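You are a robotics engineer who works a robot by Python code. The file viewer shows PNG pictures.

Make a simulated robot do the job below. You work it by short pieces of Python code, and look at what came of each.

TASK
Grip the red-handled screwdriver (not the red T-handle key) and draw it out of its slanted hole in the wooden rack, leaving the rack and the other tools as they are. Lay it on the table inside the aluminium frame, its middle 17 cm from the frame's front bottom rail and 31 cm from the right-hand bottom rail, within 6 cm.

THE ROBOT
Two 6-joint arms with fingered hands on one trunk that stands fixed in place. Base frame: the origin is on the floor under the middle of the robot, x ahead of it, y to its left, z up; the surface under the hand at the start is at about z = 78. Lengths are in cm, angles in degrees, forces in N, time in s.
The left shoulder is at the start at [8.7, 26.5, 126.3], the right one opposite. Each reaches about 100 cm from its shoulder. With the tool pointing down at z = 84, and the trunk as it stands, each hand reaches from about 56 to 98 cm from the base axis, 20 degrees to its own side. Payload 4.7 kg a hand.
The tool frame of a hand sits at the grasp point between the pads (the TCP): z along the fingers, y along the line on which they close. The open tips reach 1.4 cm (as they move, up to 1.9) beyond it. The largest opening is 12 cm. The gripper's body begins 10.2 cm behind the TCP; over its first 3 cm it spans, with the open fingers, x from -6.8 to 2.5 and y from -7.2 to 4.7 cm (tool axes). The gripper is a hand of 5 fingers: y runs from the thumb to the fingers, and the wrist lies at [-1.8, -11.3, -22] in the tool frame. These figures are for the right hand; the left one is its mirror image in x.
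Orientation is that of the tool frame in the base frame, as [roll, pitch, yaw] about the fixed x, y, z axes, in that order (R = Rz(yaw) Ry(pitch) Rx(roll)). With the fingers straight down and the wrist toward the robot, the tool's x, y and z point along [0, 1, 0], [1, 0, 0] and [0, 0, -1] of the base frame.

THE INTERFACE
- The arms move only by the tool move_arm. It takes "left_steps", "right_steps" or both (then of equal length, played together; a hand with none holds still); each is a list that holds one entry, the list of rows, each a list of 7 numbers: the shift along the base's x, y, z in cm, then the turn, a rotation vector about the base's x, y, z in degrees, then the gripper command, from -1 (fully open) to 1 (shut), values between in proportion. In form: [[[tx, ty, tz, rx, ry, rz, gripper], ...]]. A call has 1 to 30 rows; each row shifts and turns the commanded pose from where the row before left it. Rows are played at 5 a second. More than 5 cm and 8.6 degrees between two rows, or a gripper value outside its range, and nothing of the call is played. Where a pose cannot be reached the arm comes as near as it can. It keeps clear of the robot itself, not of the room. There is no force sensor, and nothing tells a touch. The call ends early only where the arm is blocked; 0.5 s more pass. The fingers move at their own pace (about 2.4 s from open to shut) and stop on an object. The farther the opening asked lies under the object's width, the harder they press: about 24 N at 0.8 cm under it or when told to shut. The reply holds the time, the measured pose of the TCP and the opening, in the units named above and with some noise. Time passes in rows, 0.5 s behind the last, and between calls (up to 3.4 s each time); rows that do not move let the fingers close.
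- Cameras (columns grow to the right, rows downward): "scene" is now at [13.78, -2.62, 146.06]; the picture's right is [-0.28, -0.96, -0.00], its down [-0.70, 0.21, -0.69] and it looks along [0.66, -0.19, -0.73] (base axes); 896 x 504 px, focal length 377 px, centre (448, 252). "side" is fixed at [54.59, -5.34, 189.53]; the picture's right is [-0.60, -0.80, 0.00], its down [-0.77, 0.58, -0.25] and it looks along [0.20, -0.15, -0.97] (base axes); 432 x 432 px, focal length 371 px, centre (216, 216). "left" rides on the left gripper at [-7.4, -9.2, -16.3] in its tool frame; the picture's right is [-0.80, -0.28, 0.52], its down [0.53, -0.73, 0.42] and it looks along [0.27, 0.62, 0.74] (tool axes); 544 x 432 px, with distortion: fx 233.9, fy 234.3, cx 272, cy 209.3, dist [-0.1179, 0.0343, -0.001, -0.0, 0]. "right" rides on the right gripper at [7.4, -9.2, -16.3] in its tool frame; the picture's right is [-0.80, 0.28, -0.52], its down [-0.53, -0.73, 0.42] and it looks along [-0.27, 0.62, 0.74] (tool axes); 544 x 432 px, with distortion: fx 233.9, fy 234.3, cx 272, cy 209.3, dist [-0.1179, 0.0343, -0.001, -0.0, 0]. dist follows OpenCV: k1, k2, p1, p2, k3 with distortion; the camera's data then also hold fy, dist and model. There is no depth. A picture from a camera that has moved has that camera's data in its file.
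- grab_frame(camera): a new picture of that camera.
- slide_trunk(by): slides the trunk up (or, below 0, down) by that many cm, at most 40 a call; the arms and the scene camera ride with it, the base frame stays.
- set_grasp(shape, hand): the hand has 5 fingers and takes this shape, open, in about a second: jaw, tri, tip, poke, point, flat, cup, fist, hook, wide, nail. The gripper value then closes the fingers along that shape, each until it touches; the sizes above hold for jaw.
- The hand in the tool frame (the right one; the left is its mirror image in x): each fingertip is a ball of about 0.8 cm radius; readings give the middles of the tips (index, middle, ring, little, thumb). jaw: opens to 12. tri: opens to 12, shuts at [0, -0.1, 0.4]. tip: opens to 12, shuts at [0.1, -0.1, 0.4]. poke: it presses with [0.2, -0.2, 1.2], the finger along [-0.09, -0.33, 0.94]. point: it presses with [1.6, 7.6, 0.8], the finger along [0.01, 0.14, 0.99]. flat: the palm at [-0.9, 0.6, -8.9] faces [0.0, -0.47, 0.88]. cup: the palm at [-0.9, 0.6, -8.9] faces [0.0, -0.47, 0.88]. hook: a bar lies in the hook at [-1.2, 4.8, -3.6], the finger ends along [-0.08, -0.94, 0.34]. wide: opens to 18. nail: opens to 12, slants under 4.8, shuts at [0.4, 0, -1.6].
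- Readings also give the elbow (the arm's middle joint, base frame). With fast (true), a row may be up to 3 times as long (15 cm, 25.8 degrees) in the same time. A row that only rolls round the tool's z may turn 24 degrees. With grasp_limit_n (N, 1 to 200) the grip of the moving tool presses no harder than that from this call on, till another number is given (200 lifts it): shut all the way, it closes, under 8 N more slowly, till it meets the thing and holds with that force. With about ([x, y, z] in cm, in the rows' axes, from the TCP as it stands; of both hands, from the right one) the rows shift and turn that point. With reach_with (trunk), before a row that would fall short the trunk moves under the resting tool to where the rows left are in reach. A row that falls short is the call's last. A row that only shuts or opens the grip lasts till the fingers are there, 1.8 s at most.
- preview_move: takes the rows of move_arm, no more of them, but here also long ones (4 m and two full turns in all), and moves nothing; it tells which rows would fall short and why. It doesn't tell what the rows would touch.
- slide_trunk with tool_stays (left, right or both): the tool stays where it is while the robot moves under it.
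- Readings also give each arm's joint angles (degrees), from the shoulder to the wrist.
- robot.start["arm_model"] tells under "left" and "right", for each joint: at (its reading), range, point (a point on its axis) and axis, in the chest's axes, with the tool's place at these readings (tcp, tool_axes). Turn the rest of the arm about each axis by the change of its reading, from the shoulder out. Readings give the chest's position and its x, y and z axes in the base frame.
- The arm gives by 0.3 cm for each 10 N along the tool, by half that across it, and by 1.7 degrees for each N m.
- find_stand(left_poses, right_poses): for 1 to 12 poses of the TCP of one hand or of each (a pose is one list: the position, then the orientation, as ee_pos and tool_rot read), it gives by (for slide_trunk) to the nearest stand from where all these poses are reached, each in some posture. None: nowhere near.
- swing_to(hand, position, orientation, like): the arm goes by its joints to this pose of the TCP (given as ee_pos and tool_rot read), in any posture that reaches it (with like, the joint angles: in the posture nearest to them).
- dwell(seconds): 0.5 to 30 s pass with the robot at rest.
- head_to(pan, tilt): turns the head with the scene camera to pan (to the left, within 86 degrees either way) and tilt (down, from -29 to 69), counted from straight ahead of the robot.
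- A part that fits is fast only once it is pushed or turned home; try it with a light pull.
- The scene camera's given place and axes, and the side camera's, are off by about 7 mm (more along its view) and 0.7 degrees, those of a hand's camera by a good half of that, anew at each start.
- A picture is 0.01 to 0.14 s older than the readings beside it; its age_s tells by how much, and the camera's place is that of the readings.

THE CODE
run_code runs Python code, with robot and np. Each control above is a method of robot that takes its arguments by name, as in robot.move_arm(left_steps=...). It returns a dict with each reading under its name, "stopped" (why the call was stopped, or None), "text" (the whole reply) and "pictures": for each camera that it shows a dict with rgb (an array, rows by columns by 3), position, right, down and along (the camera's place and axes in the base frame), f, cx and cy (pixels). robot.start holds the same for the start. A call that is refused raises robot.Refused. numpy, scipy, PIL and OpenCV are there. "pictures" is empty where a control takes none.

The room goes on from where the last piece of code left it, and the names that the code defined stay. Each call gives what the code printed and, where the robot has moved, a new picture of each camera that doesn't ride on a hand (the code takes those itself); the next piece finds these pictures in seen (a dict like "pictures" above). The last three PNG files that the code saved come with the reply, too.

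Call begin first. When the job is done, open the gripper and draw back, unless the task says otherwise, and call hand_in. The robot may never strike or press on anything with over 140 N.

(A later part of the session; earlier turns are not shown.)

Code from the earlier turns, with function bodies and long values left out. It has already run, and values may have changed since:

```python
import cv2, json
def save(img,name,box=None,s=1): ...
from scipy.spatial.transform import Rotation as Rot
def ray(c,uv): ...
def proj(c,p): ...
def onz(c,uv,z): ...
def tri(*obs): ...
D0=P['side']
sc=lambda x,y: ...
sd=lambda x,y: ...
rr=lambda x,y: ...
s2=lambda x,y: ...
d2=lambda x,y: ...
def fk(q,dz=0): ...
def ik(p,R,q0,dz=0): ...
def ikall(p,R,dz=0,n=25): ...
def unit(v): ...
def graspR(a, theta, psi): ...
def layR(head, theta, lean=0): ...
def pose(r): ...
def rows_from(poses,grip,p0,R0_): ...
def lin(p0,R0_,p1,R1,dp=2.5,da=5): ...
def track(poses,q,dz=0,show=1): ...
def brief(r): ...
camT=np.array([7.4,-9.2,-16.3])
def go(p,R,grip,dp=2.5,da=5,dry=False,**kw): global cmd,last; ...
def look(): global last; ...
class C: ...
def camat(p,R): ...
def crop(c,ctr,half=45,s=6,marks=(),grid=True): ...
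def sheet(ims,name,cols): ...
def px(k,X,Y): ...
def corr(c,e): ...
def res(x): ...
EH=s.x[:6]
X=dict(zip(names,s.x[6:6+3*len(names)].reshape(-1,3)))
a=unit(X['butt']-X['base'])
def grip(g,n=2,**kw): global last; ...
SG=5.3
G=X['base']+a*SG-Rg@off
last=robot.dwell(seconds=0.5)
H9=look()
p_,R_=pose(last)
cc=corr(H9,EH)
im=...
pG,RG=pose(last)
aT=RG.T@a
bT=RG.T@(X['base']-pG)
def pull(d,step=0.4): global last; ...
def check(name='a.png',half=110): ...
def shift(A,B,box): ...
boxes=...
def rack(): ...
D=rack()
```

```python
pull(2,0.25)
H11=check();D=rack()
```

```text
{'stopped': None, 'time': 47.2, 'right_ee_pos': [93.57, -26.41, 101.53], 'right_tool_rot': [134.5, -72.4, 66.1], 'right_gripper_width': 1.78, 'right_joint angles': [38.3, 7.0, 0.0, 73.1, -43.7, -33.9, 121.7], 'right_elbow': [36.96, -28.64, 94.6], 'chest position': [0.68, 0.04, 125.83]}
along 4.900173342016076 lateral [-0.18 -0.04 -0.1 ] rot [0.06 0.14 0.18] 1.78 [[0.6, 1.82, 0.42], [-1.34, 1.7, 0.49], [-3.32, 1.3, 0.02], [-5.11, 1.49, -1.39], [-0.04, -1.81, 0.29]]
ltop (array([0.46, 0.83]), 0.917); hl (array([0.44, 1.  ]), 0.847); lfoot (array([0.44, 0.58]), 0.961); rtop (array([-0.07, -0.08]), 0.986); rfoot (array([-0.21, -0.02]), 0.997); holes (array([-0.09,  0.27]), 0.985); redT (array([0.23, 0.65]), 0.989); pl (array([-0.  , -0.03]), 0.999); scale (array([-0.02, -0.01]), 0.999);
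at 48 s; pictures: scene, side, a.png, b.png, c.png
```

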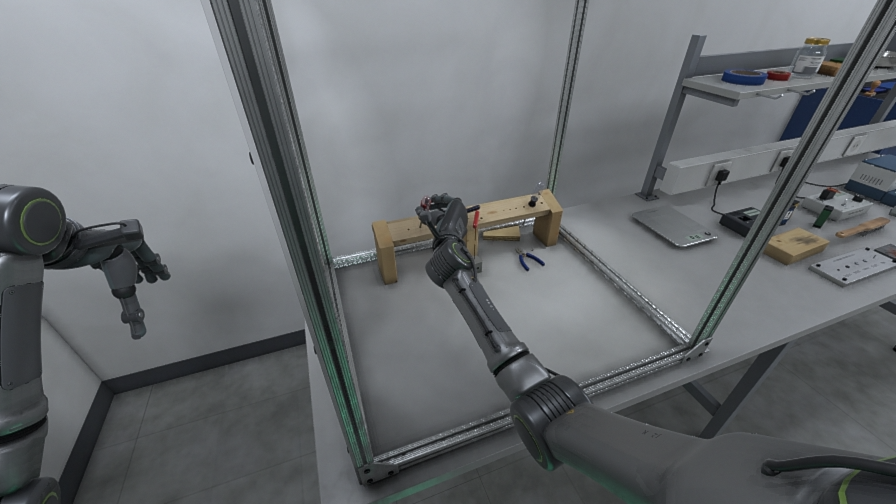

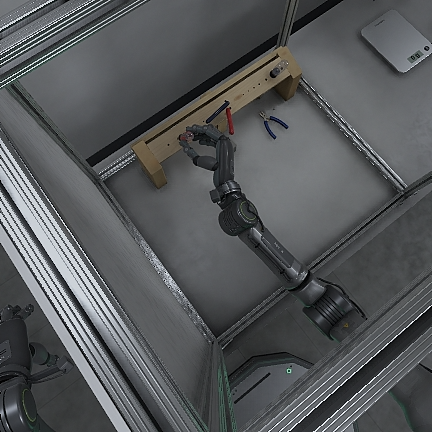

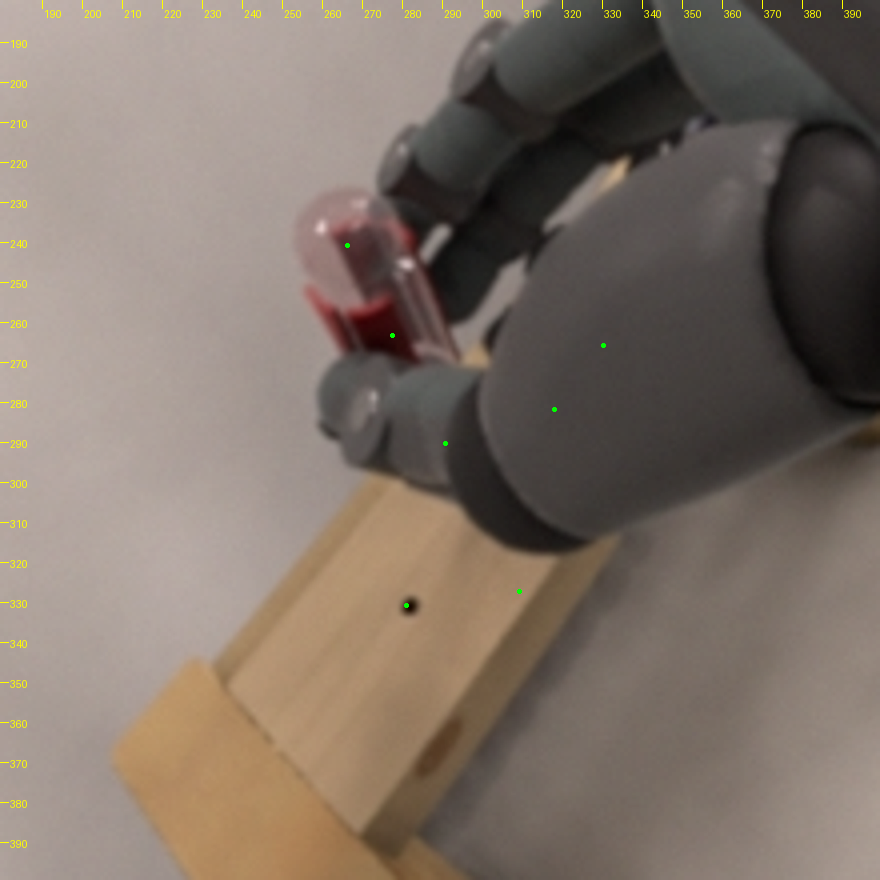

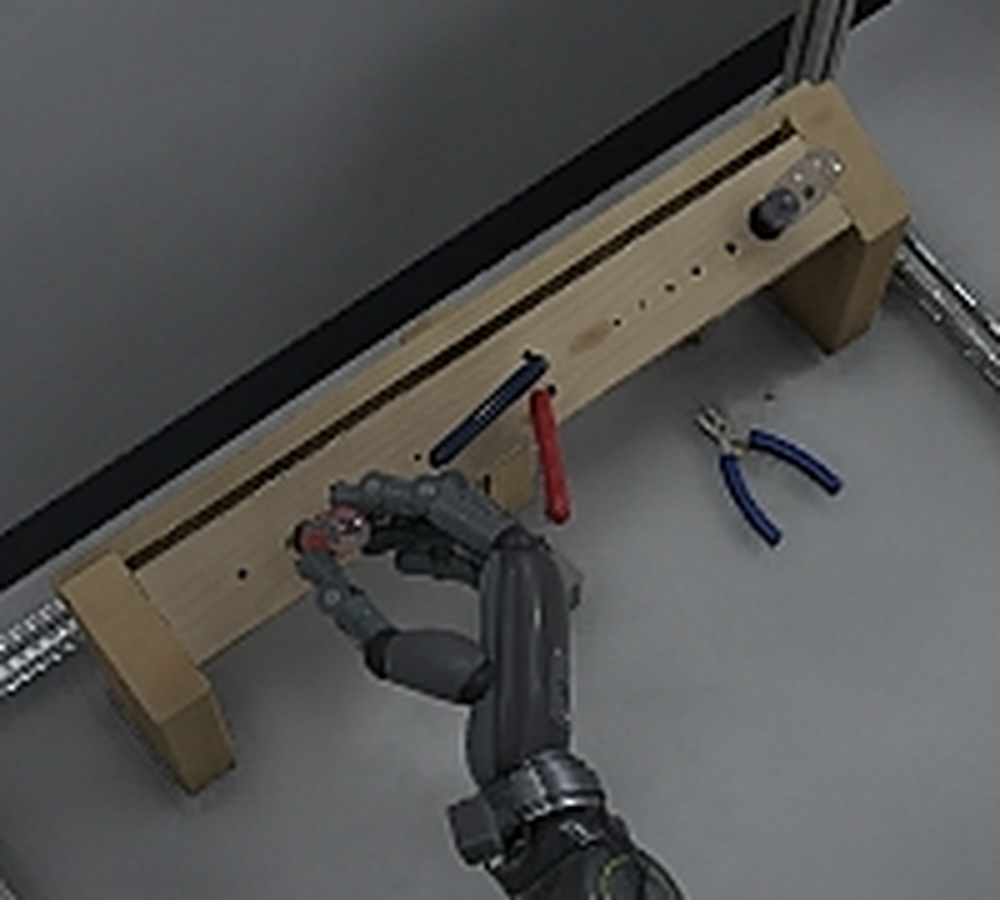

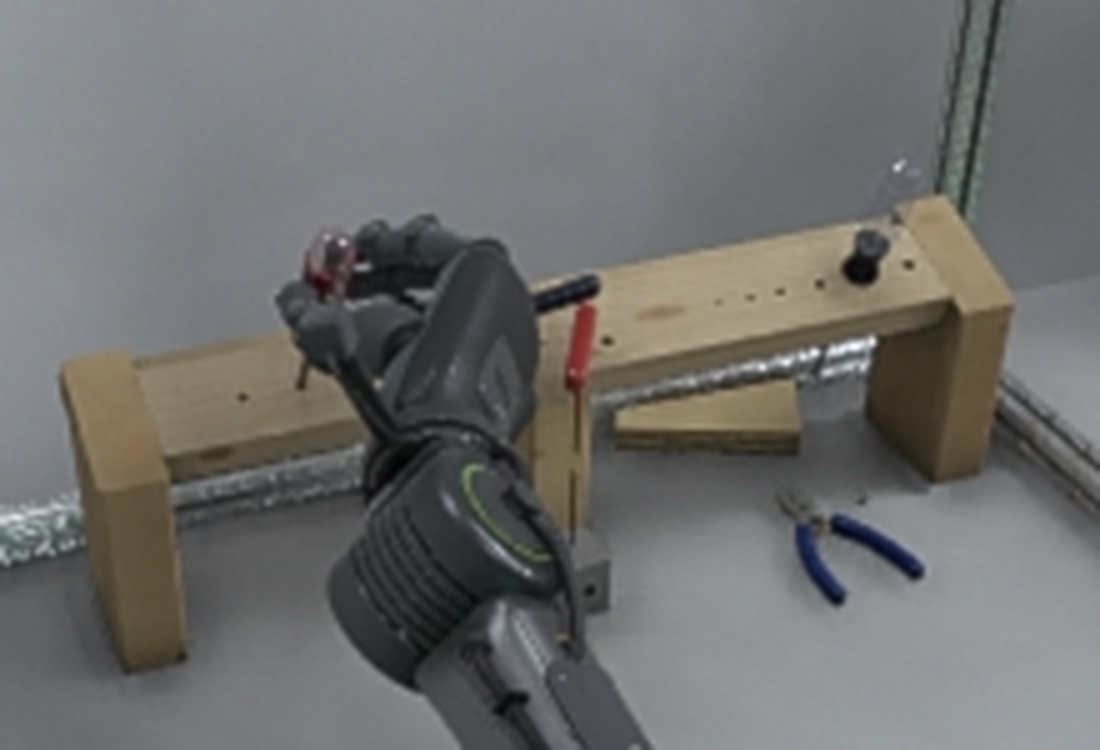

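```python
a_fit=a.copy()
a=unit([-np.sin(np.radians(28.3)),0.004,np.cos(np.radians(28.3))])
pull(4,0.3)
D=rack()
pull(3,0.3)
H12=check();D=rack()
```

```text
{'stopped': None, 'time': 50.9, 'right_ee_pos': [91.78, -26.44, 105.02], 'right_tool_rot': [134.7, -72.4, 65.8], 'right_gripper_width': 1.76, 'right_joint angles': [37.5, 7.3, 0.0, 81.1, -36.9, -39.3, 113.7], 'right_elbow': [36.4, -28.88, 94.22], 'chest position': [0.68, 0.04, 125.83]}
ltop (array([0.42, 0.84]), 0.915); hl (array([0.42, 0.99]), 0.852); lfoot (array([0.47, 0.64]), 0.973); rtop (array([-0.12, -0.08]), 0.987); rfoot (array([-0.18, -0.07]), 0.997); holes (array([-0.05,  0.27]), 0.985); redT (array([0.25, 0.68]), 0.989); pl (array([ 0.01, -0.01]), 1.0); scale (array([-0.02, -0.  ]), 0.999); 
{'stopped': None, 'time': 53.4, 'right_ee_pos': [90.34, -26.37, 107.68], 'right_tool_rot': [134.3, -72.4, 66.3], 'right_gripper_width': 1.76, 'right_joint angles': [37.1, 7.5, 0.0, 86.8, -33.2, -43.6, 109.0], 'right_elbow': [36.37, -28.7, 93.63], 'chest position': [0.68, 0.04, 125.83]}
along 11.874786950141832 lateral [-0.27 -0.04 -0.15] rot [0.04 0.08 0.19] 1.76 [[0.74, 1.81, 0.36], [-1.43, 1.66, 0.51], [-3.32, 1.3, 0.02], [-5.11, 1.49, -1.39], [-0.04, -1.81, 0.29]]
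ltop (array([0.43, 0.82]), 0.916); hl (array([0.31, 0.99]), 0.778); lfoot (array([0.52, 0.63]), 0.976); rtop (array([-0.11, -0.06]), 0.987); rfoot (array([-0.19, -0.04]), 0.997); holes (array([-0.06,  0.27]), 0.985); redT (array([0.22, 0.66]), 0.987); pl (array([ 0.01, -0.01]), 0.999); scale (array([-0.02, -0.  ]), 0.999);
at 54 s; pictures: scene, side, a.png, b.png, c.png
```

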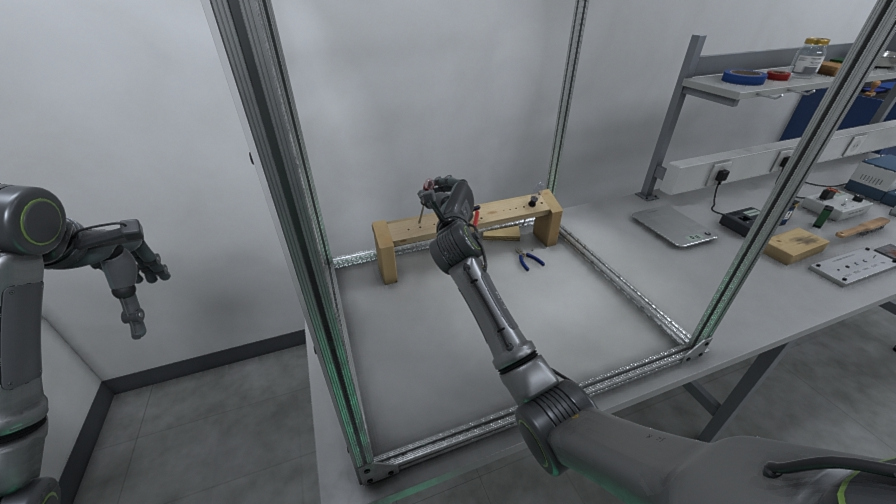

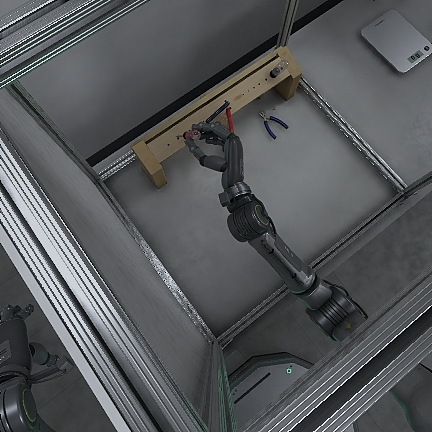

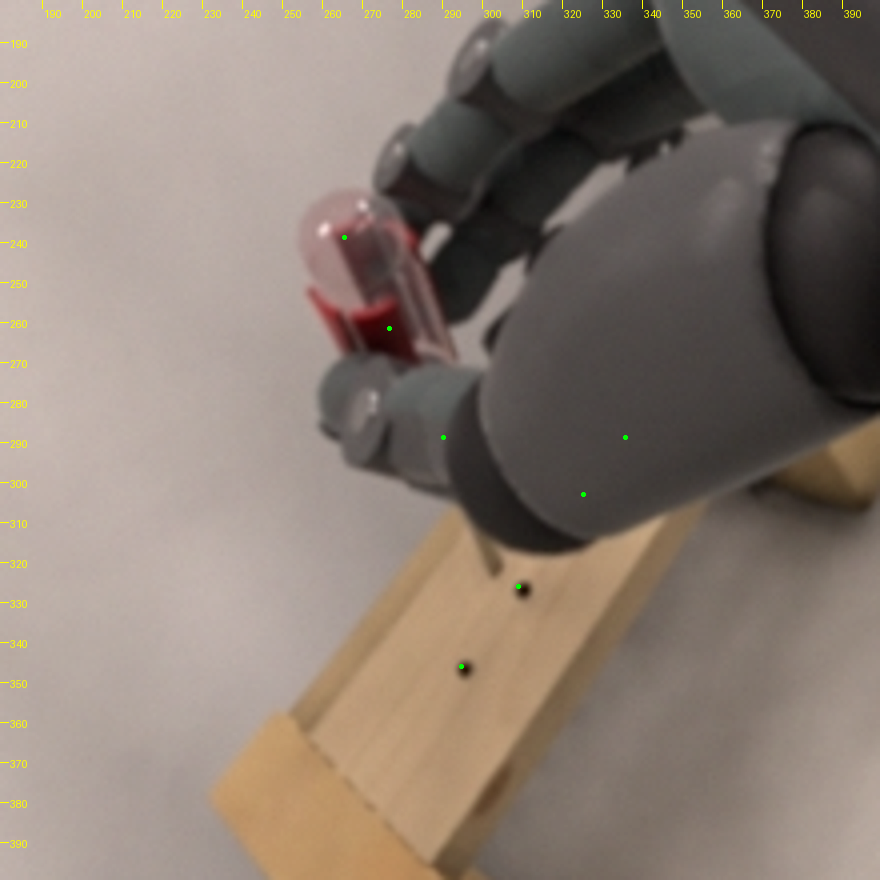

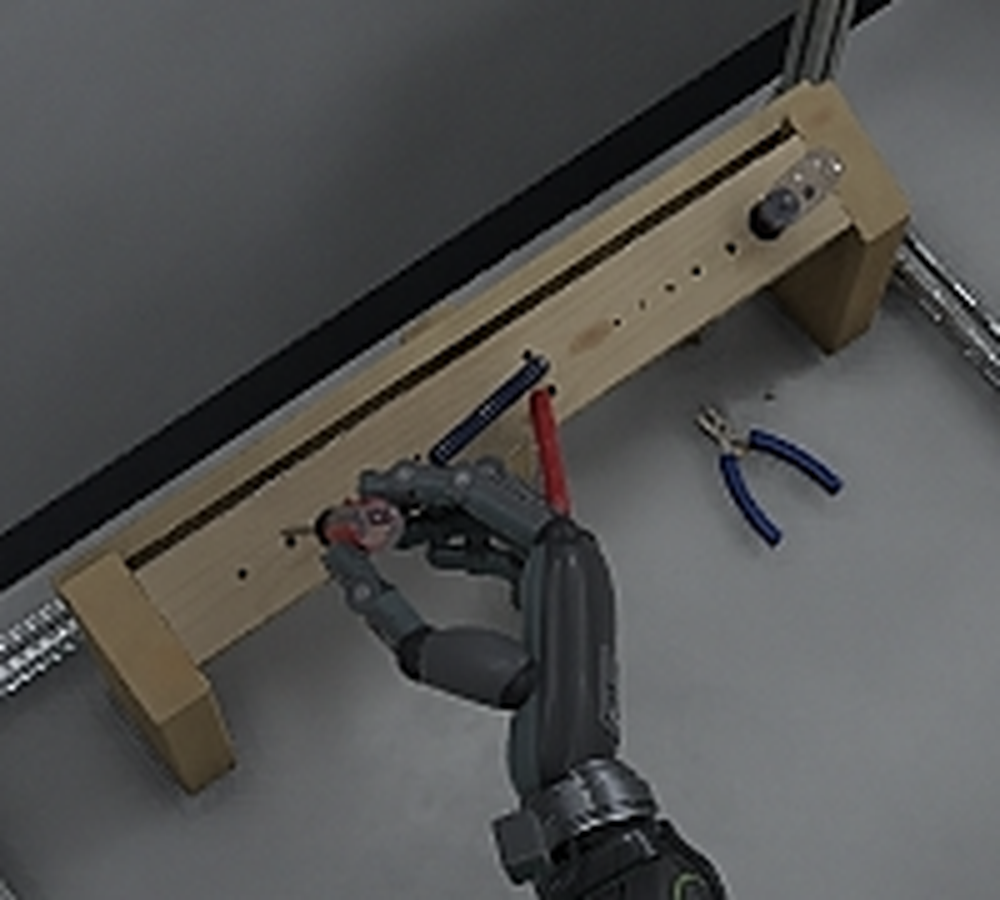

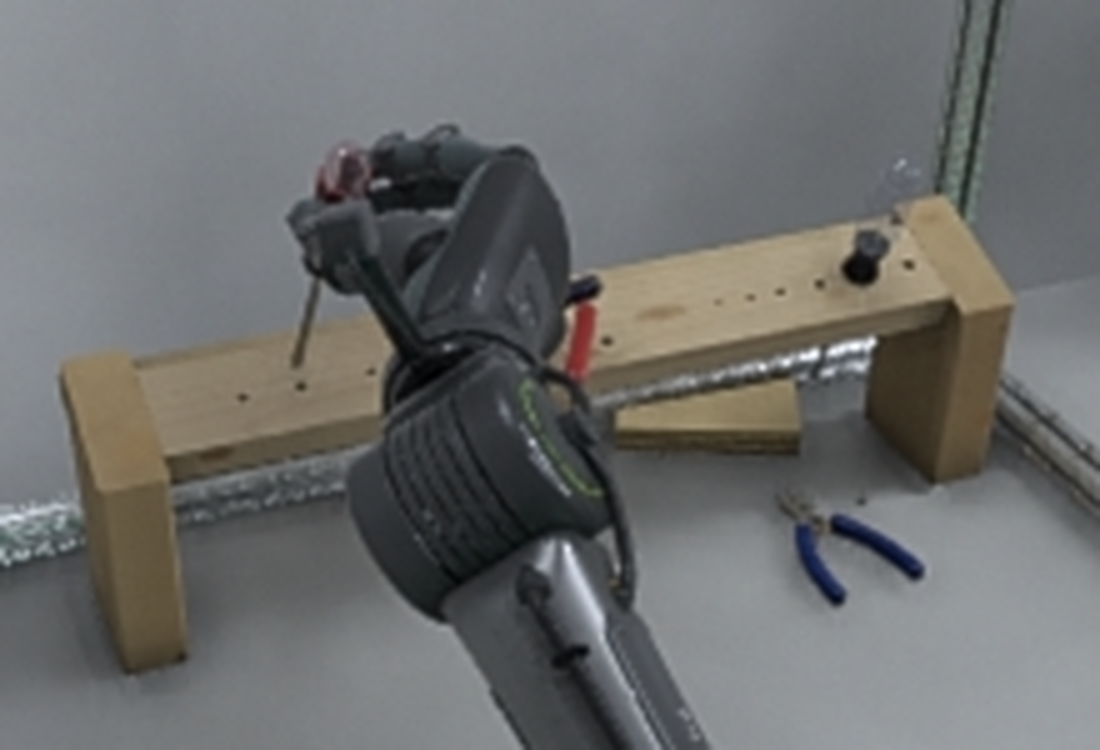

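```python
pull(4,0.8)
go([68,-34,110],pose(last)[1],1,dp=2)
last=robot.dwell(seconds=0.5)
p0,R0_=pose(last)
Rl=layR(-75,43)
pm=np.array([64,-36,100.])
path=lin(p0,R0_,pm,Rl,2,5)
q=np.array(last['right_joint angles'])
for k,(p,R) in enumerate(path):
    q,e=ik(p,R,q,0.3);J=fk(q,0.3)[2]
    if k%2==0 or k==len(path)-1:print(k,q.round(0),'%.2f'%e,'elb',J[3].round(0),'wr',J[5].round(0),'tip',(p+R@(bT-12*aT)).round(0),'cam',(p+R@camT).round(0))
print(robot.preview_move(right_steps=[rows_from(path,1,p0,R0_)[:30]])['text'])
H=look();save(H['rgb'],'a.png',None,2)
```

```text
{'stopped': None, 'time': 55.3, 'right_ee_pos': [88.51, -26.29, 111.34], 'right_tool_rot': [134.3, -72.4, 66.3], 'right_gripper_width': 1.81, 'right_joint angles': [37.2, 7.9, 0.0, 93.7, -29.3, -49.5, 104.0], 'right_elbow': [36.35, -29.19, 94.03], 'chest position': [0.66, 0.04, 125.83]}
err [ 0.2   0.04 -0.02] [ 0.12  0.01 -0.01]
{'stopped': None, 'time': 58.1, 'right_ee_pos': [68.2, -33.96, 109.98], 'right_tool_rot': [134.5, -72.5, 66.1], 'right_gripper_width': 1.8, 'right_joint angles': [14.6, 16.9, 0.0, 129.8, -17.7, -62.5, 99.2], 'right_elbow': [21.4, -38.52, 86.86], 'chest position': [0.53, 0.03, 125.86]}
0 [ 15.  19.   0. 130. -15. -63.  95.] 0.00 elb [ 22. -40.  88.] wr [ 43. -32. 111.] tip [ 76. -35.  94.] cam [ 51. -29. 118.]
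2 [ 15.  22.   0. 130. -10. -66.  86.] 0.00 elb [ 22. -42.  89.] wr [ 43. -33. 112.] tip [ 75. -37.  93.] cam [ 51. -28. 118.]
4 [ 16.  25.   0. 131.  -5. -70.  77.] 0.00 elb [ 23. -44.  90.] wr [ 43. -34. 113.] tip [ 73. -39.  92.] cam [ 51. -28. 118.]
6 [ 17.  27.   0. 131.  -1. -74.  68.] 0.00 elb [ 23. -45.  90.] wr [ 43. -34. 114.] tip [ 72. -41.  92.] cam [ 51. -27. 118.]
8 [ 19.  28.   0. 131.   2. -78.  59.] 0.00 elb [ 24. -46.  91.] wr [ 44. -34. 115.] tip [ 71. -43.  92.] cam [ 51. -27. 117.]
10 [ 21.  28.   0. 131.   4. -82.  49.] 0.00 elb [ 26. -46.  92.] wr [ 44. -34. 117.] tip [ 70. -45.  92.] cam [ 52. -26. 116.]
12 [ 22.  28.   0. 131.   5. -87.  39.] 0.00 elb [ 27. -45.  92.] wr [ 45. -34. 117.] tip [ 69. -47.  92.] cam [ 52. -26. 116.]
14 [ 24.  27.   0. 130.   5. -91.  29.] 0.00 elb [ 28. -44.  93.] wr [ 45. -33. 118.] tip [ 68. -49.  93.] cam [ 52. -25. 115.]
16 [ 26.  25.   0. 129.   3. -95.  18.] 0.00 elb [ 29. -43.  93.] wr [ 46. -32. 119.] tip [ 68. -50.  95.] cam [ 52. -24. 113.]
18 [ 27.  22.   0. 128.   0. -99.   7.] 0.00 elb [ 30. -41.  92.] wr [ 47. -31. 119.] tip [ 68. -52.  96.] cam [ 52. -24. 112.]
20 [  28.   19.    0.  127.   -4. -102.   -4.] 0.00 elb [ 31. -38.  92.] wr [ 48. -30. 119.] tip [ 68. -53.  97.] cam [ 52. -23. 111.]
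22 [  29.   16.    0.  126.   -9. -104.  -16.] 0.00 elb [ 32. -36.  92.] wr [ 48. -28. 119.] tip [ 68. -53.  99.] cam [ 51. -23. 109.]
24 [  29.   12.    0.  124.  -15. -104.  -28.] 0.00 elb [ 32. -33.  91.] wr [ 49. -26. 118.] tip [ 68. -53. 100.] cam [ 51. -23. 108.]
25 [  29.   10.    0.  124.  -18. -104.  -34.] 0.00 elb [ 32. -32.  91.] wr [ 49. -26. 117.] tip [ 69. -53. 101.] cam [ 51. -22. 107.]
every row is in reach
right fingertips at the last pose, as now bent (base frame): [[65.4, -35.5, 99.3], [65.8, -36.9, 100.7], [65.7, -38.1, 102.3], [66.0, -38.4, 104.6], [62.2, -36.7, 99.8]]
at 59 s; pictures: scene, side, a.png
```

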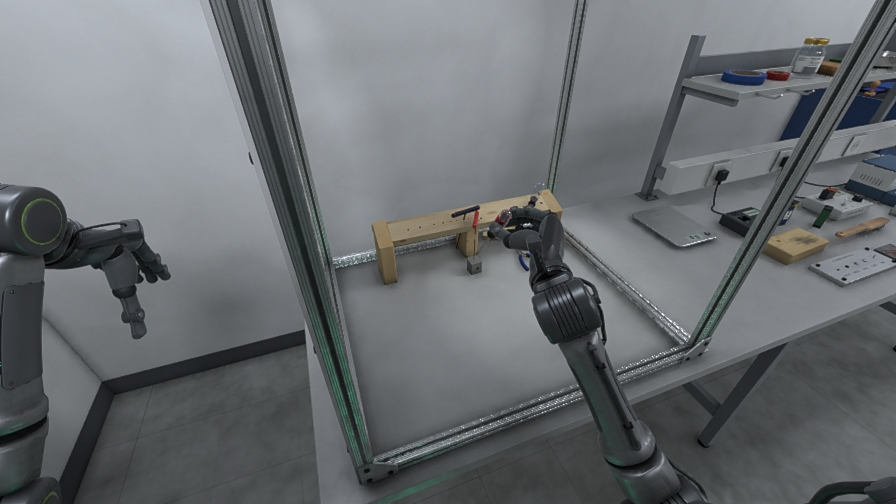

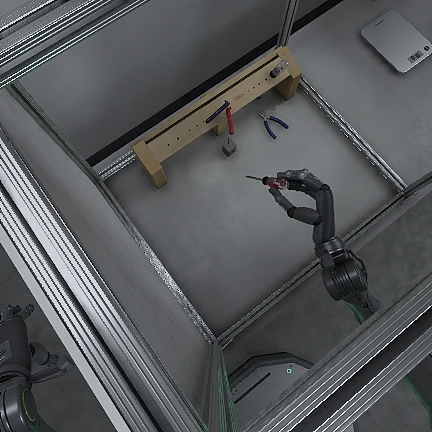

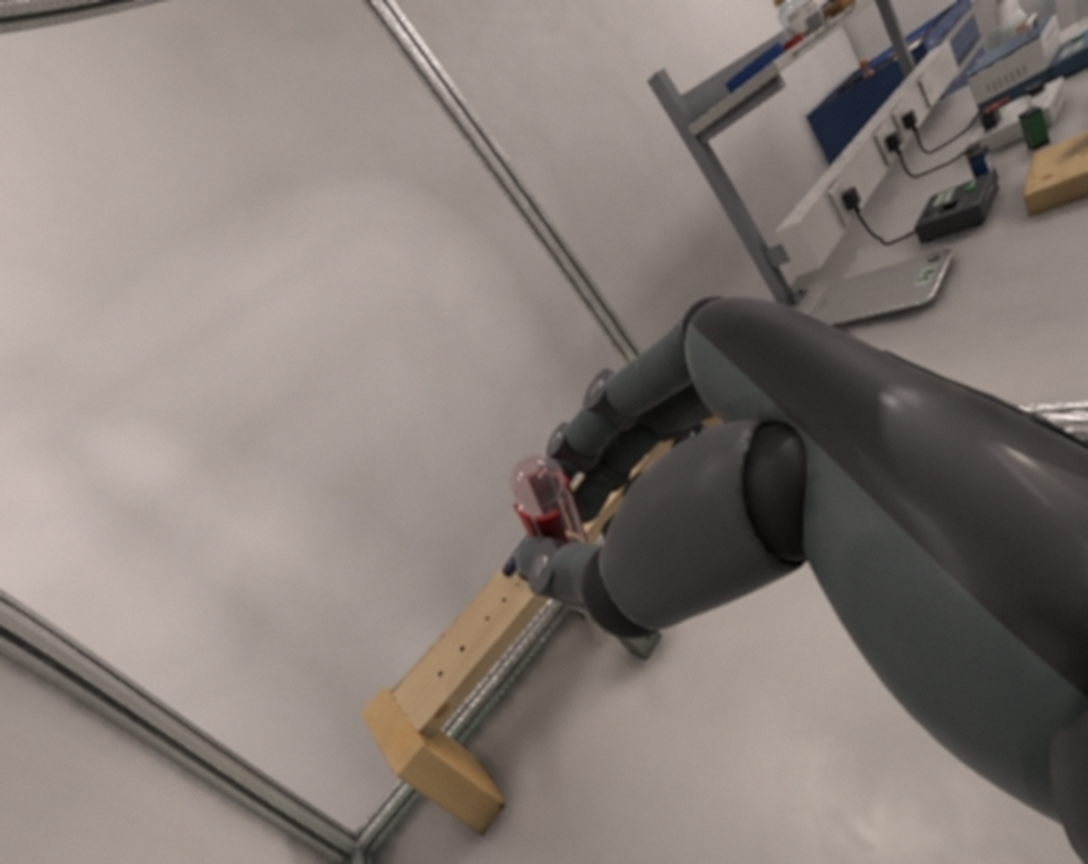

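```python
Rl=layR(-88,43,0)
go([65.5,-35,96],Rl,1,dp=1.5,da=4)
H13=look();p_,R_=pose(last)
D=robot.grab_frame(camera='side')['pictures']['side'];S=robot.grab_frame(camera='scene')['pictures']['scene']
mk=[p_+R_@(bT+aT*t) for t in (-11.6,0,8.58)]
crop(corr(H13,EH),(290,290),70,7,[proj(corr(H13,EH),m) for m in mk])[0].save('a.png')
crop(D,proj(D,mk[1]),60,8,[proj(D,m) for m in mk])[0].save('b.png')
crop(S,proj(S,mk[1]),80,6,[proj(S,m) for m in mk])[0].save('c.png')
print(np.array(mk),last['right_gripper_width'],last['right_fingertips'])
```

```text
err [-0.11  0.09 -0.29] [-0.2  -0.08  0.07]
{'stopped': None, 'time': 66.6, 'right_ee_pos': [65.39, -34.91, 95.71], 'right_tool_rot': [179.9, 43.2, 92.0], 'right_gripper_width': 1.63, 'right_joint angles': [28.8, 1.8, 0.0, 114.5, -34.6, -98.3, -27.6], 'right_elbow': [30.59, -26.13, 89.86], 'chest position': [0.55, 0.1, 125.79]}
[[ 65.96 -52.32  96.46]
 [ 65.57 -40.74  95.83]
 [ 65.28 -32.18  95.36]] 1.65 [[0.73, 1.68, 0.38], [-1.2, 1.73, 0.53], [-3.32, 1.3, 0.02], [-5.11, 1.49, -1.39], [0.0, -1.75, 0.4]]
at 67 s; pictures: scene, side, a.png, b.png, c.png
```

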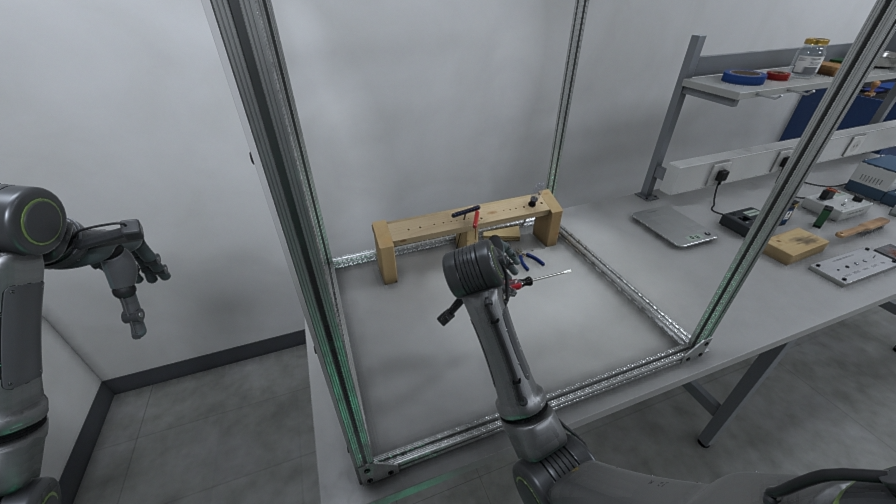

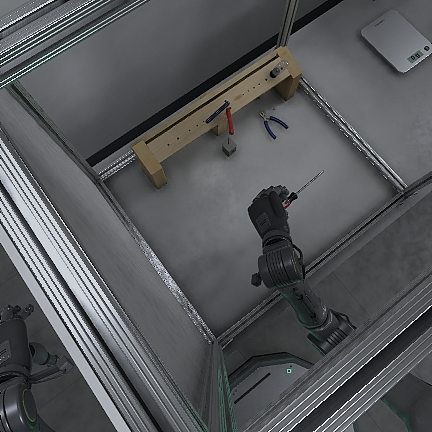

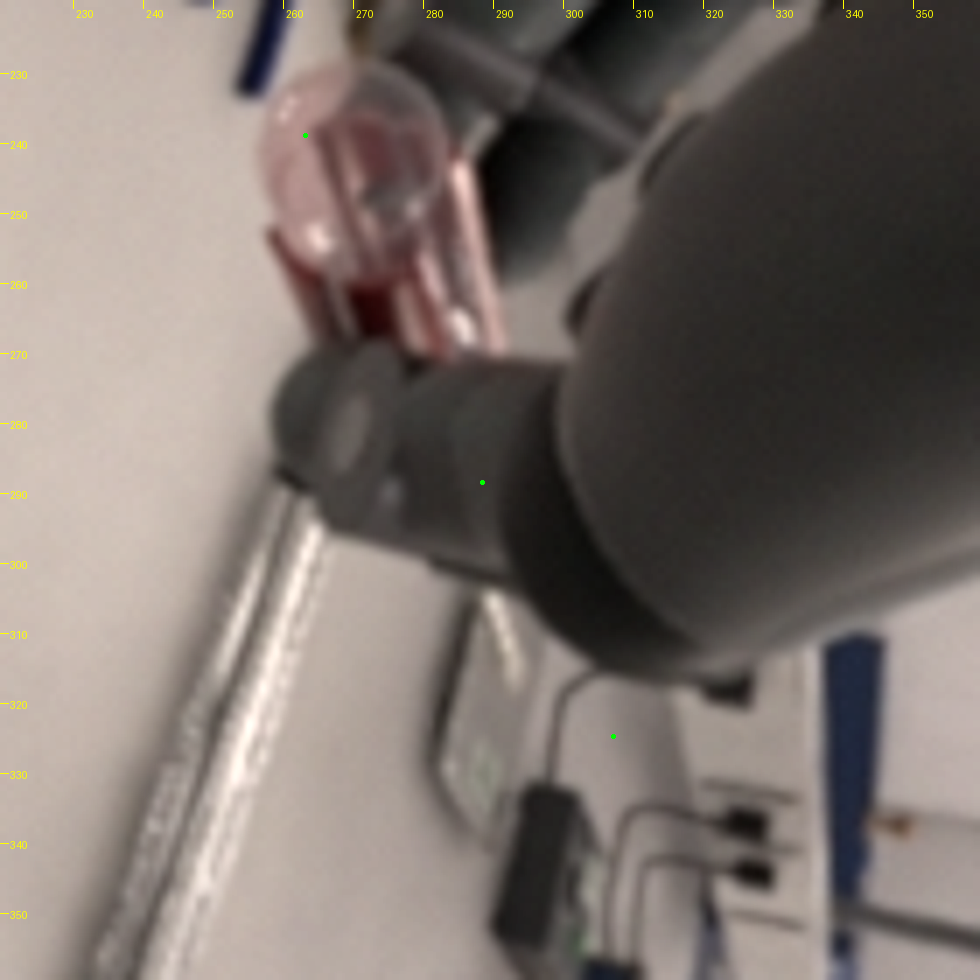

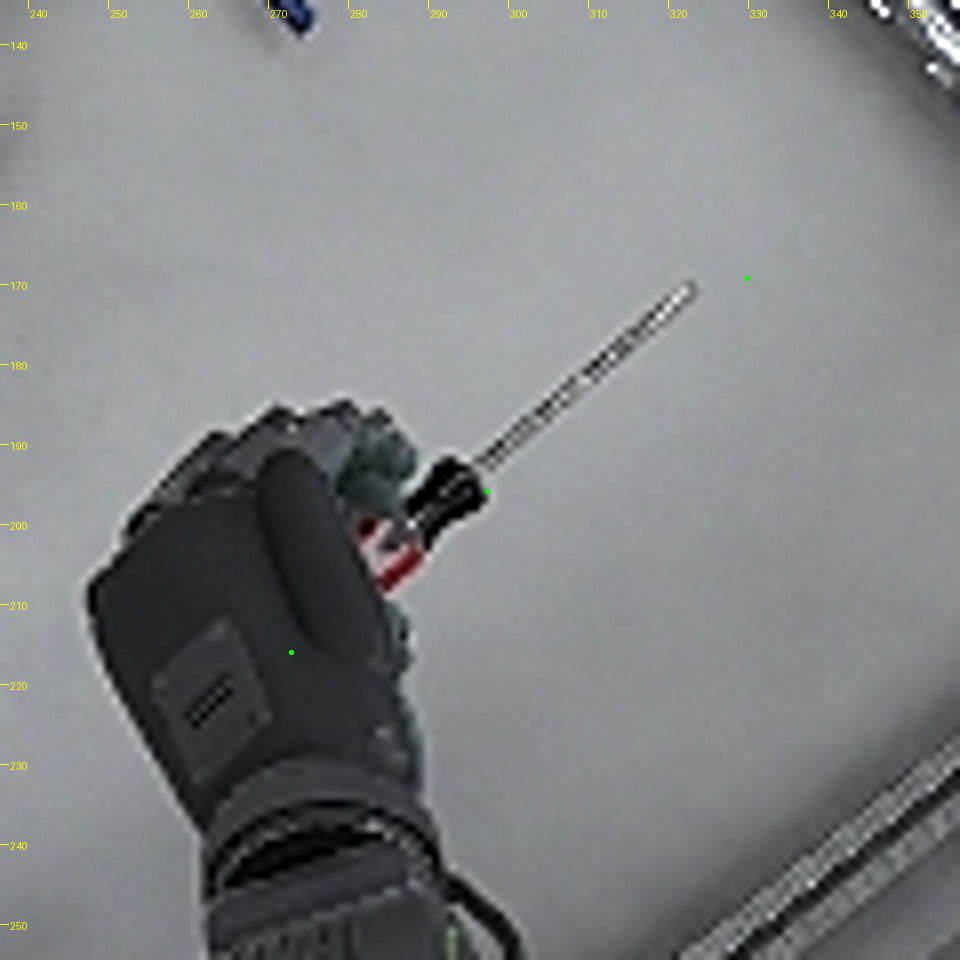

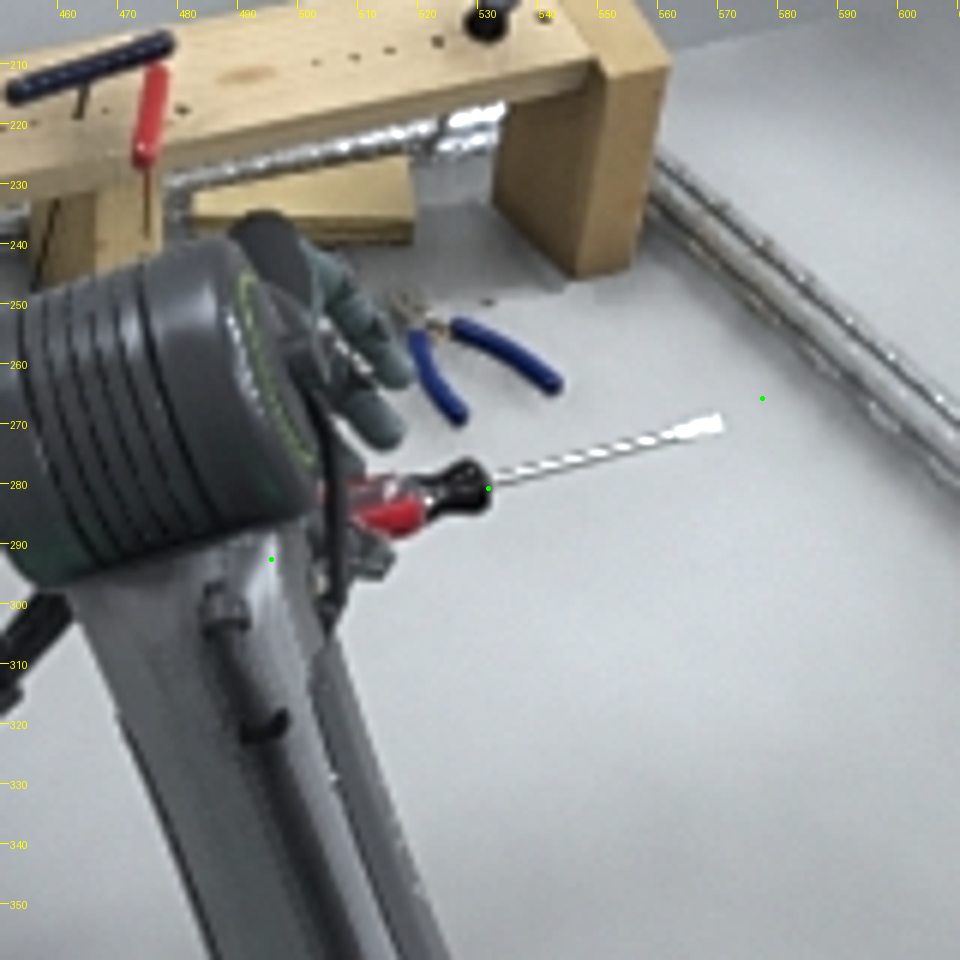

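```python
cc=corr(H13,EH)
tipx=tri((D,(323,170.3)),(S,(570.5,269.8)));bas=tri((D,(294.3,194.6)),(S,(529,280.5)))
print(tipx,bas,unit(tipx[0]-bas[0]))
print('with hand',tri((D,(323,170.3)),(S,(570.5,269.8)),(cc,(293.3,318))))
# bias of scene+side pair at known points
print('pliers',tri((D,np.array(sd(824,540))-.4),(S,(526.7,268.5)))[0],X['pl'])
print('hr',tri((D,np.array(sd(860,191))-.4),(S,(541.3,202.3)))[0],X['hr'])
# butt centre from hand cam, assuming 3.3 cm from the grip point
o,d=ray(cc,(270,241.5));gp=p_+R_@(bT+aT*SG)
for t in np.arange(15,19,0.5):
    b=o+d*t;print(t,b,np.linalg.norm(b-gp).round(2),unit(gp-b))
crop(S,(690,345),45,10)[0].save('a.png');crop(D,(390,190),40,10)[0].save('b.png');save(H13['rgb'],'c.png',None,2)
```

```text
(array([ 67.07, -51.57,  94.71]), [0.3, 0.3]) (array([ 66.42, -40.56,  95.29]), [0.2, 0.2]) [ 0.06 -1.   -0.05]
with hand (array([ 66.8 , -51.63,  94.62]), [1.2, 1.2, 4.0])
pliers [ 87.25 -54.06  79.18] [ 86.79 -54.67  78.67]
hr [ 99.82 -64.42  92.63] [ 99.02 -64.62  92.35]
15.0 [ 63.65 -30.13  96.93] 5.77 [ 0.3  -0.92 -0.24]
15.5 [ 63.92 -30.51  96.75] 5.3 [ 0.28 -0.93 -0.23]
16.0 [ 64.19 -30.89  96.58] 4.83 [ 0.25 -0.94 -0.21]
16.5 [ 64.46 -31.27  96.4 ] 4.37 [ 0.21 -0.96 -0.2 ]
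17.0 [ 64.73 -31.66  96.23] 3.91 [ 0.17 -0.97 -0.17]
17.5 [ 65.   -32.04  96.05] 3.47 [ 0.11 -0.98 -0.15]
18.0 [ 65.27 -32.42  95.87] 3.05 [ 0.04 -0.99 -0.11]
18.5 [ 65.54 -32.8   95.7 ] 2.66 [-0.06 -1.   -0.06]
at 67 s; pictures: a.png, b.png, c.png
```

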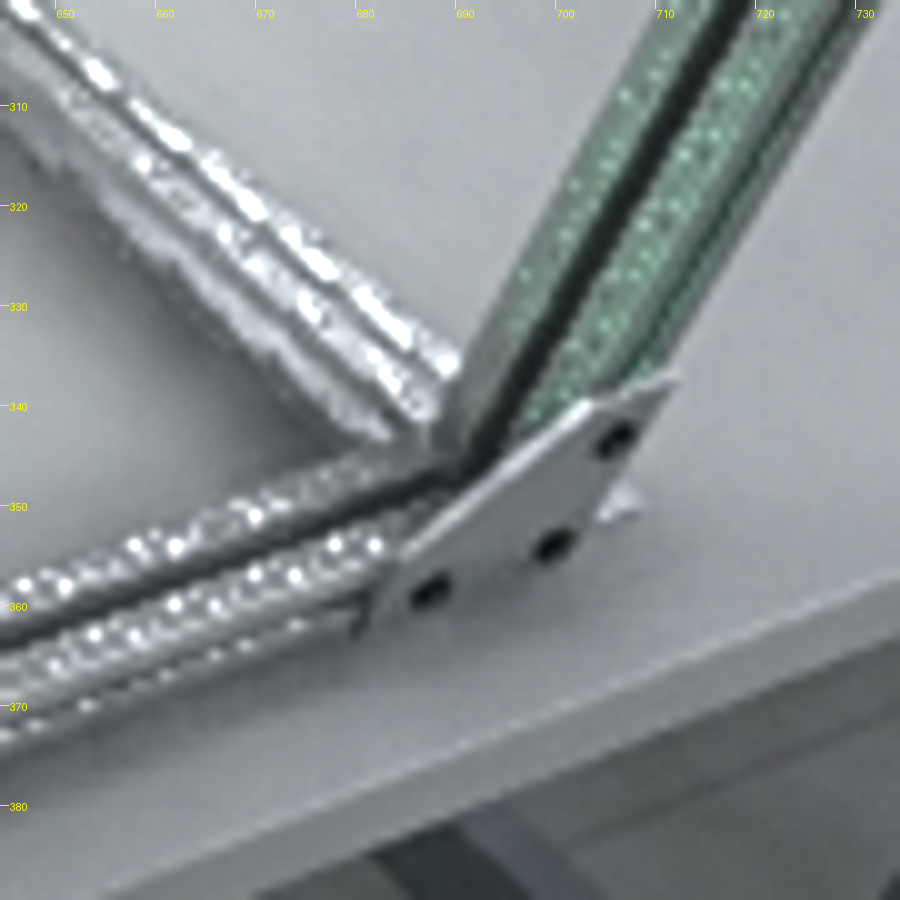

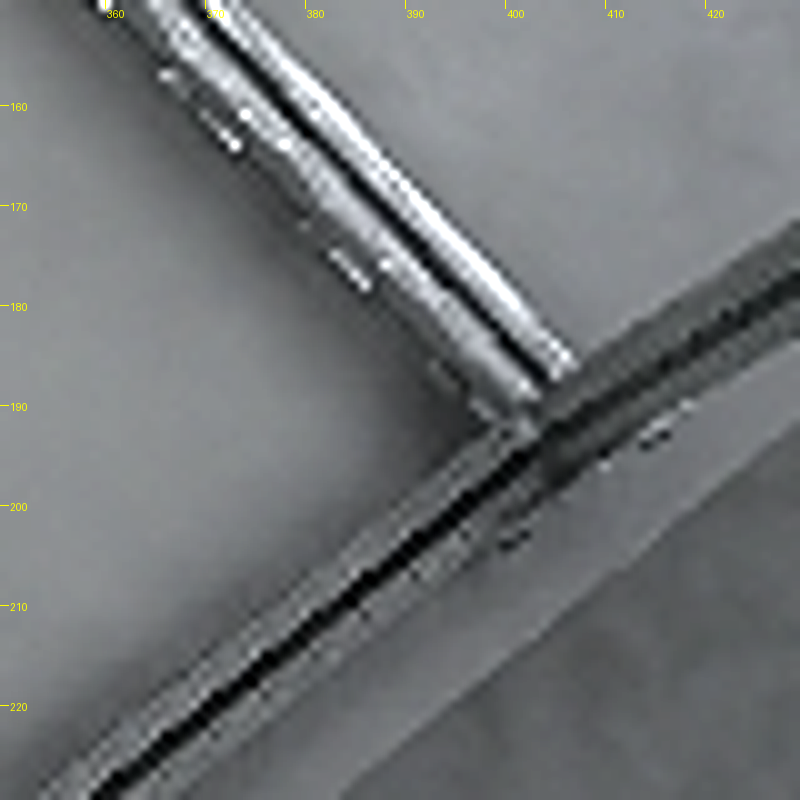

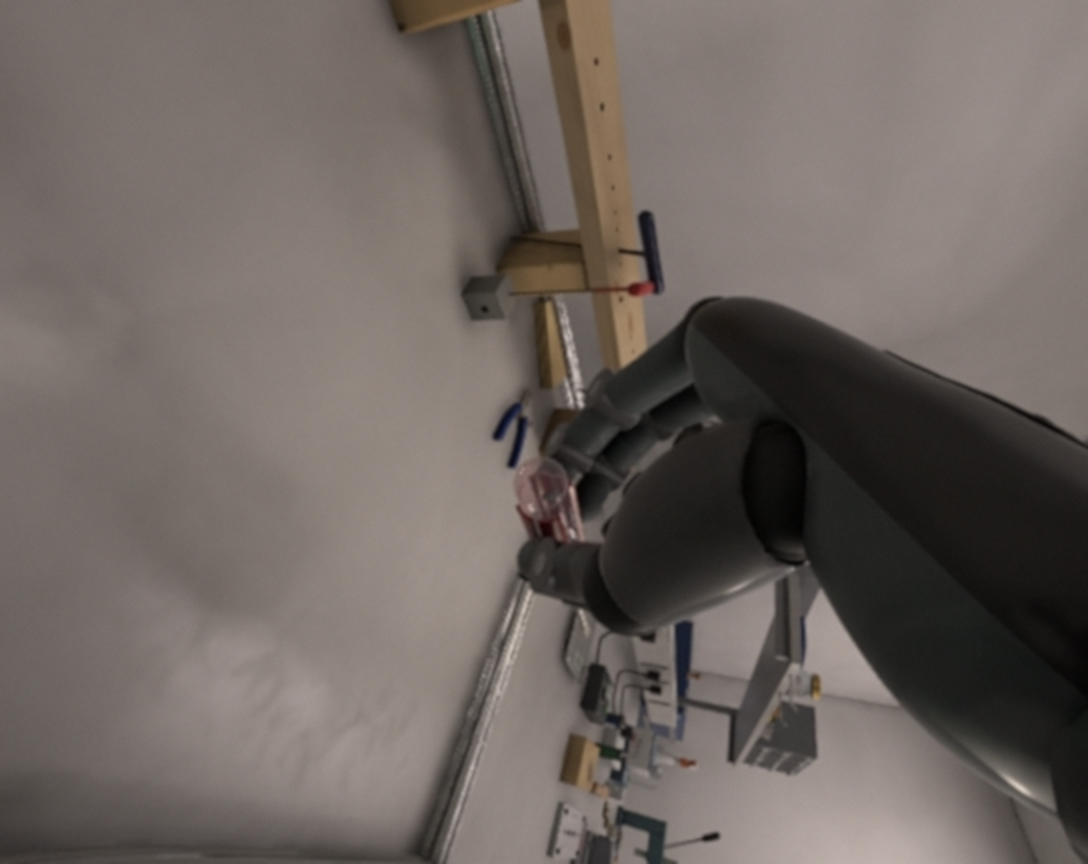

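```python
bias=np.array([0.6,0.4,0.4])
cor=tri((D,(402,191.7)),(S,(687,343.5)));print('corner',cor)
print('rail pts',onz(D,(354,228),81.4),onz(D,(363,150),81.4),onz(S,(645,356.5),81.4))
cr=cor[0]-bias
T=np.array([cr[0]+17-0.4,cr[1]+31-0.4]);print('target',T)
tipW=tipx[0]-bias;buttW=np.array([65.1,-31.0,95.95])
midT=R_.T@((tipW+buttW)/2-p_);tipT=R_.T@(tipW-p_)
Rl=layR(-88,45,0)
for sgn in (1,-1):
    Rt=layR(-88,45,4*sgn)
    if (Rt@[0,1,0])[2]>0: Rl=Rt
print(Rl)
pl=np.r_[T-(Rl@midT)[:2],79.6];print(pl,'tip',pl+Rl@tipT,'cam',pl+Rl@camT,[ (pl+Rl@t).round(2) for t in last['right_fingertips']])
go(pl+[0,0,2.5],Rl,1,dry=True)
```

```text
corner (array([ 48.88, -72.67,  81.53]), [0.4, 0.6])
rail pts [ 49.38 -53.15  81.4 ] [ 66.38 -72.6   81.4 ] [ 49.27 -61.41  81.4 ]
target [ 64.88 -42.47]
[[ 0.02  1.    0.07]
 [ 0.71  0.03 -0.7 ]
 [-0.71  0.07 -0.71]]
[ 64.49 -35.92  79.6 ] tip [ 65.56 -52.98  78.78] cam [ 54.29 -19.51  85.24] [array([ 66.21, -35.62,  78.93]), array([ 66.22, -37.09,  80.19]), array([ 65.7 , -38.24,  82.02]), array([ 65.74, -38.51,  84.29]), array([ 62.77, -36.27,  79.2 ])]
0 [ 65.2 -35.1  93.5] [ 26.   1.   0. 112. -35. -94. -26.] e0.00 elb [ 29. -26.  89.] wr [ 53. -22. 111.]
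3 [ 64.8 -35.6  86.6] [ 19.  -1.   0. 108. -37. -81. -21.] e0.00 elb [ 24. -25.  86.] wr [ 52. -22. 103.]
5 [ 64.5 -35.9  82.1] [ 15.  -2.   0. 104. -40. -73. -16.] e0.00 elb [ 21. -24.  85.] wr [ 52. -22.  98.]
every row is in reach
right fingertips at the last pose, as now bent (base frame): [[66.2, -35.7, 81.6], [66.2, -37.1, 82.9], [65.7, -38.3, 84.7], [65.7, -38.6, 86.9], [62.8, -36.3, 81.9]]
at 67 s; pictures: scene, side
```

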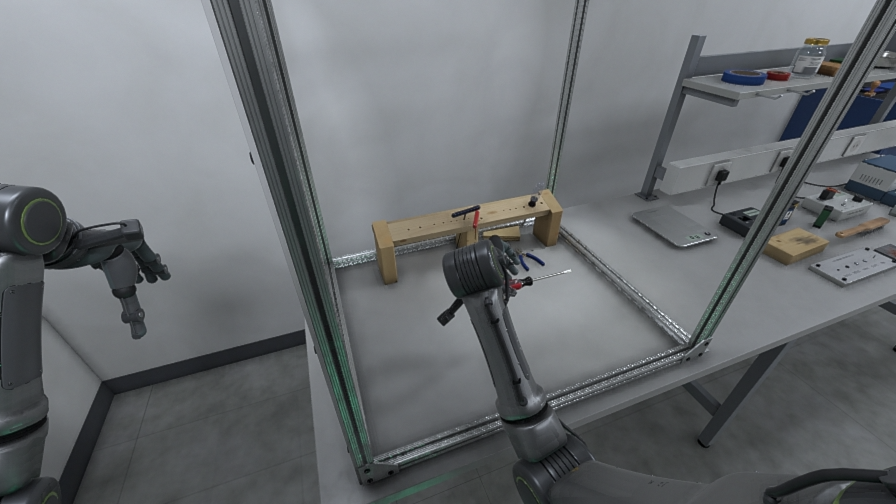

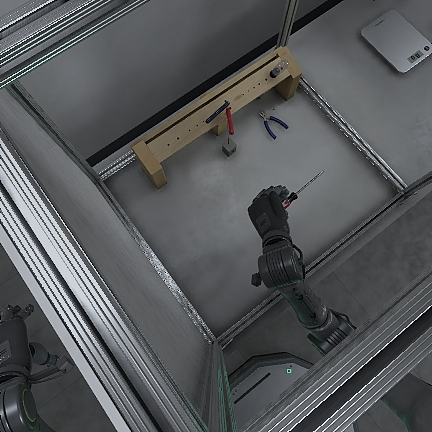

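```python
go(pl+[0,0,2.5],Rl,1,dp=1.2)
def view3(tag=''):
    H=look();p_,R_=pose(last);cc=corr(H,EH)
    D=robot.grab_frame(camera='side')['pictures']['side'];S=robot.grab_frame(camera='scene')['pictures']['scene']
    m=p_+R_@midT
    sheet([crop(cc,(280,280),70,5)[0],crop(D,proj(D,m),50,7)[0],crop(S,proj(S,m),70,5)[0]],'a.png',3)
    print(p_,last['right_tool_rot'],last['right_gripper_width'],[round((p_+R_@t)[2],2) for t in last['right_fingertips']])
    return H,D,S
H,D,S=view3();save(H['rgb'],'b.png',None,2)
```

```text
err [-0.2   0.14  0.19] [ 0.06  0.1  -0.31]
{'stopped': None, 'time': 70.0, 'right_ee_pos': [64.29, -35.78, 82.29], 'right_tool_rot': [174.5, 44.8, 87.8], 'right_gripper_width': 1.65, 'right_joint angles': [15.0, -2.4, 0.0, 105.1, -39.9, -73.4, -16.8], 'right_elbow': [21.21, -24.07, 85.33], 'chest position': [0.51, 0.1, 125.79]}
[ 64.28 -35.78  82.28] [174.4, 44.8, 87.7] 1.79 [np.float64(81.61), np.float64(82.87), np.float64(84.7), np.float64(86.97), np.float64(81.81)]
at 71 s; pictures: scene, side, b.png
```

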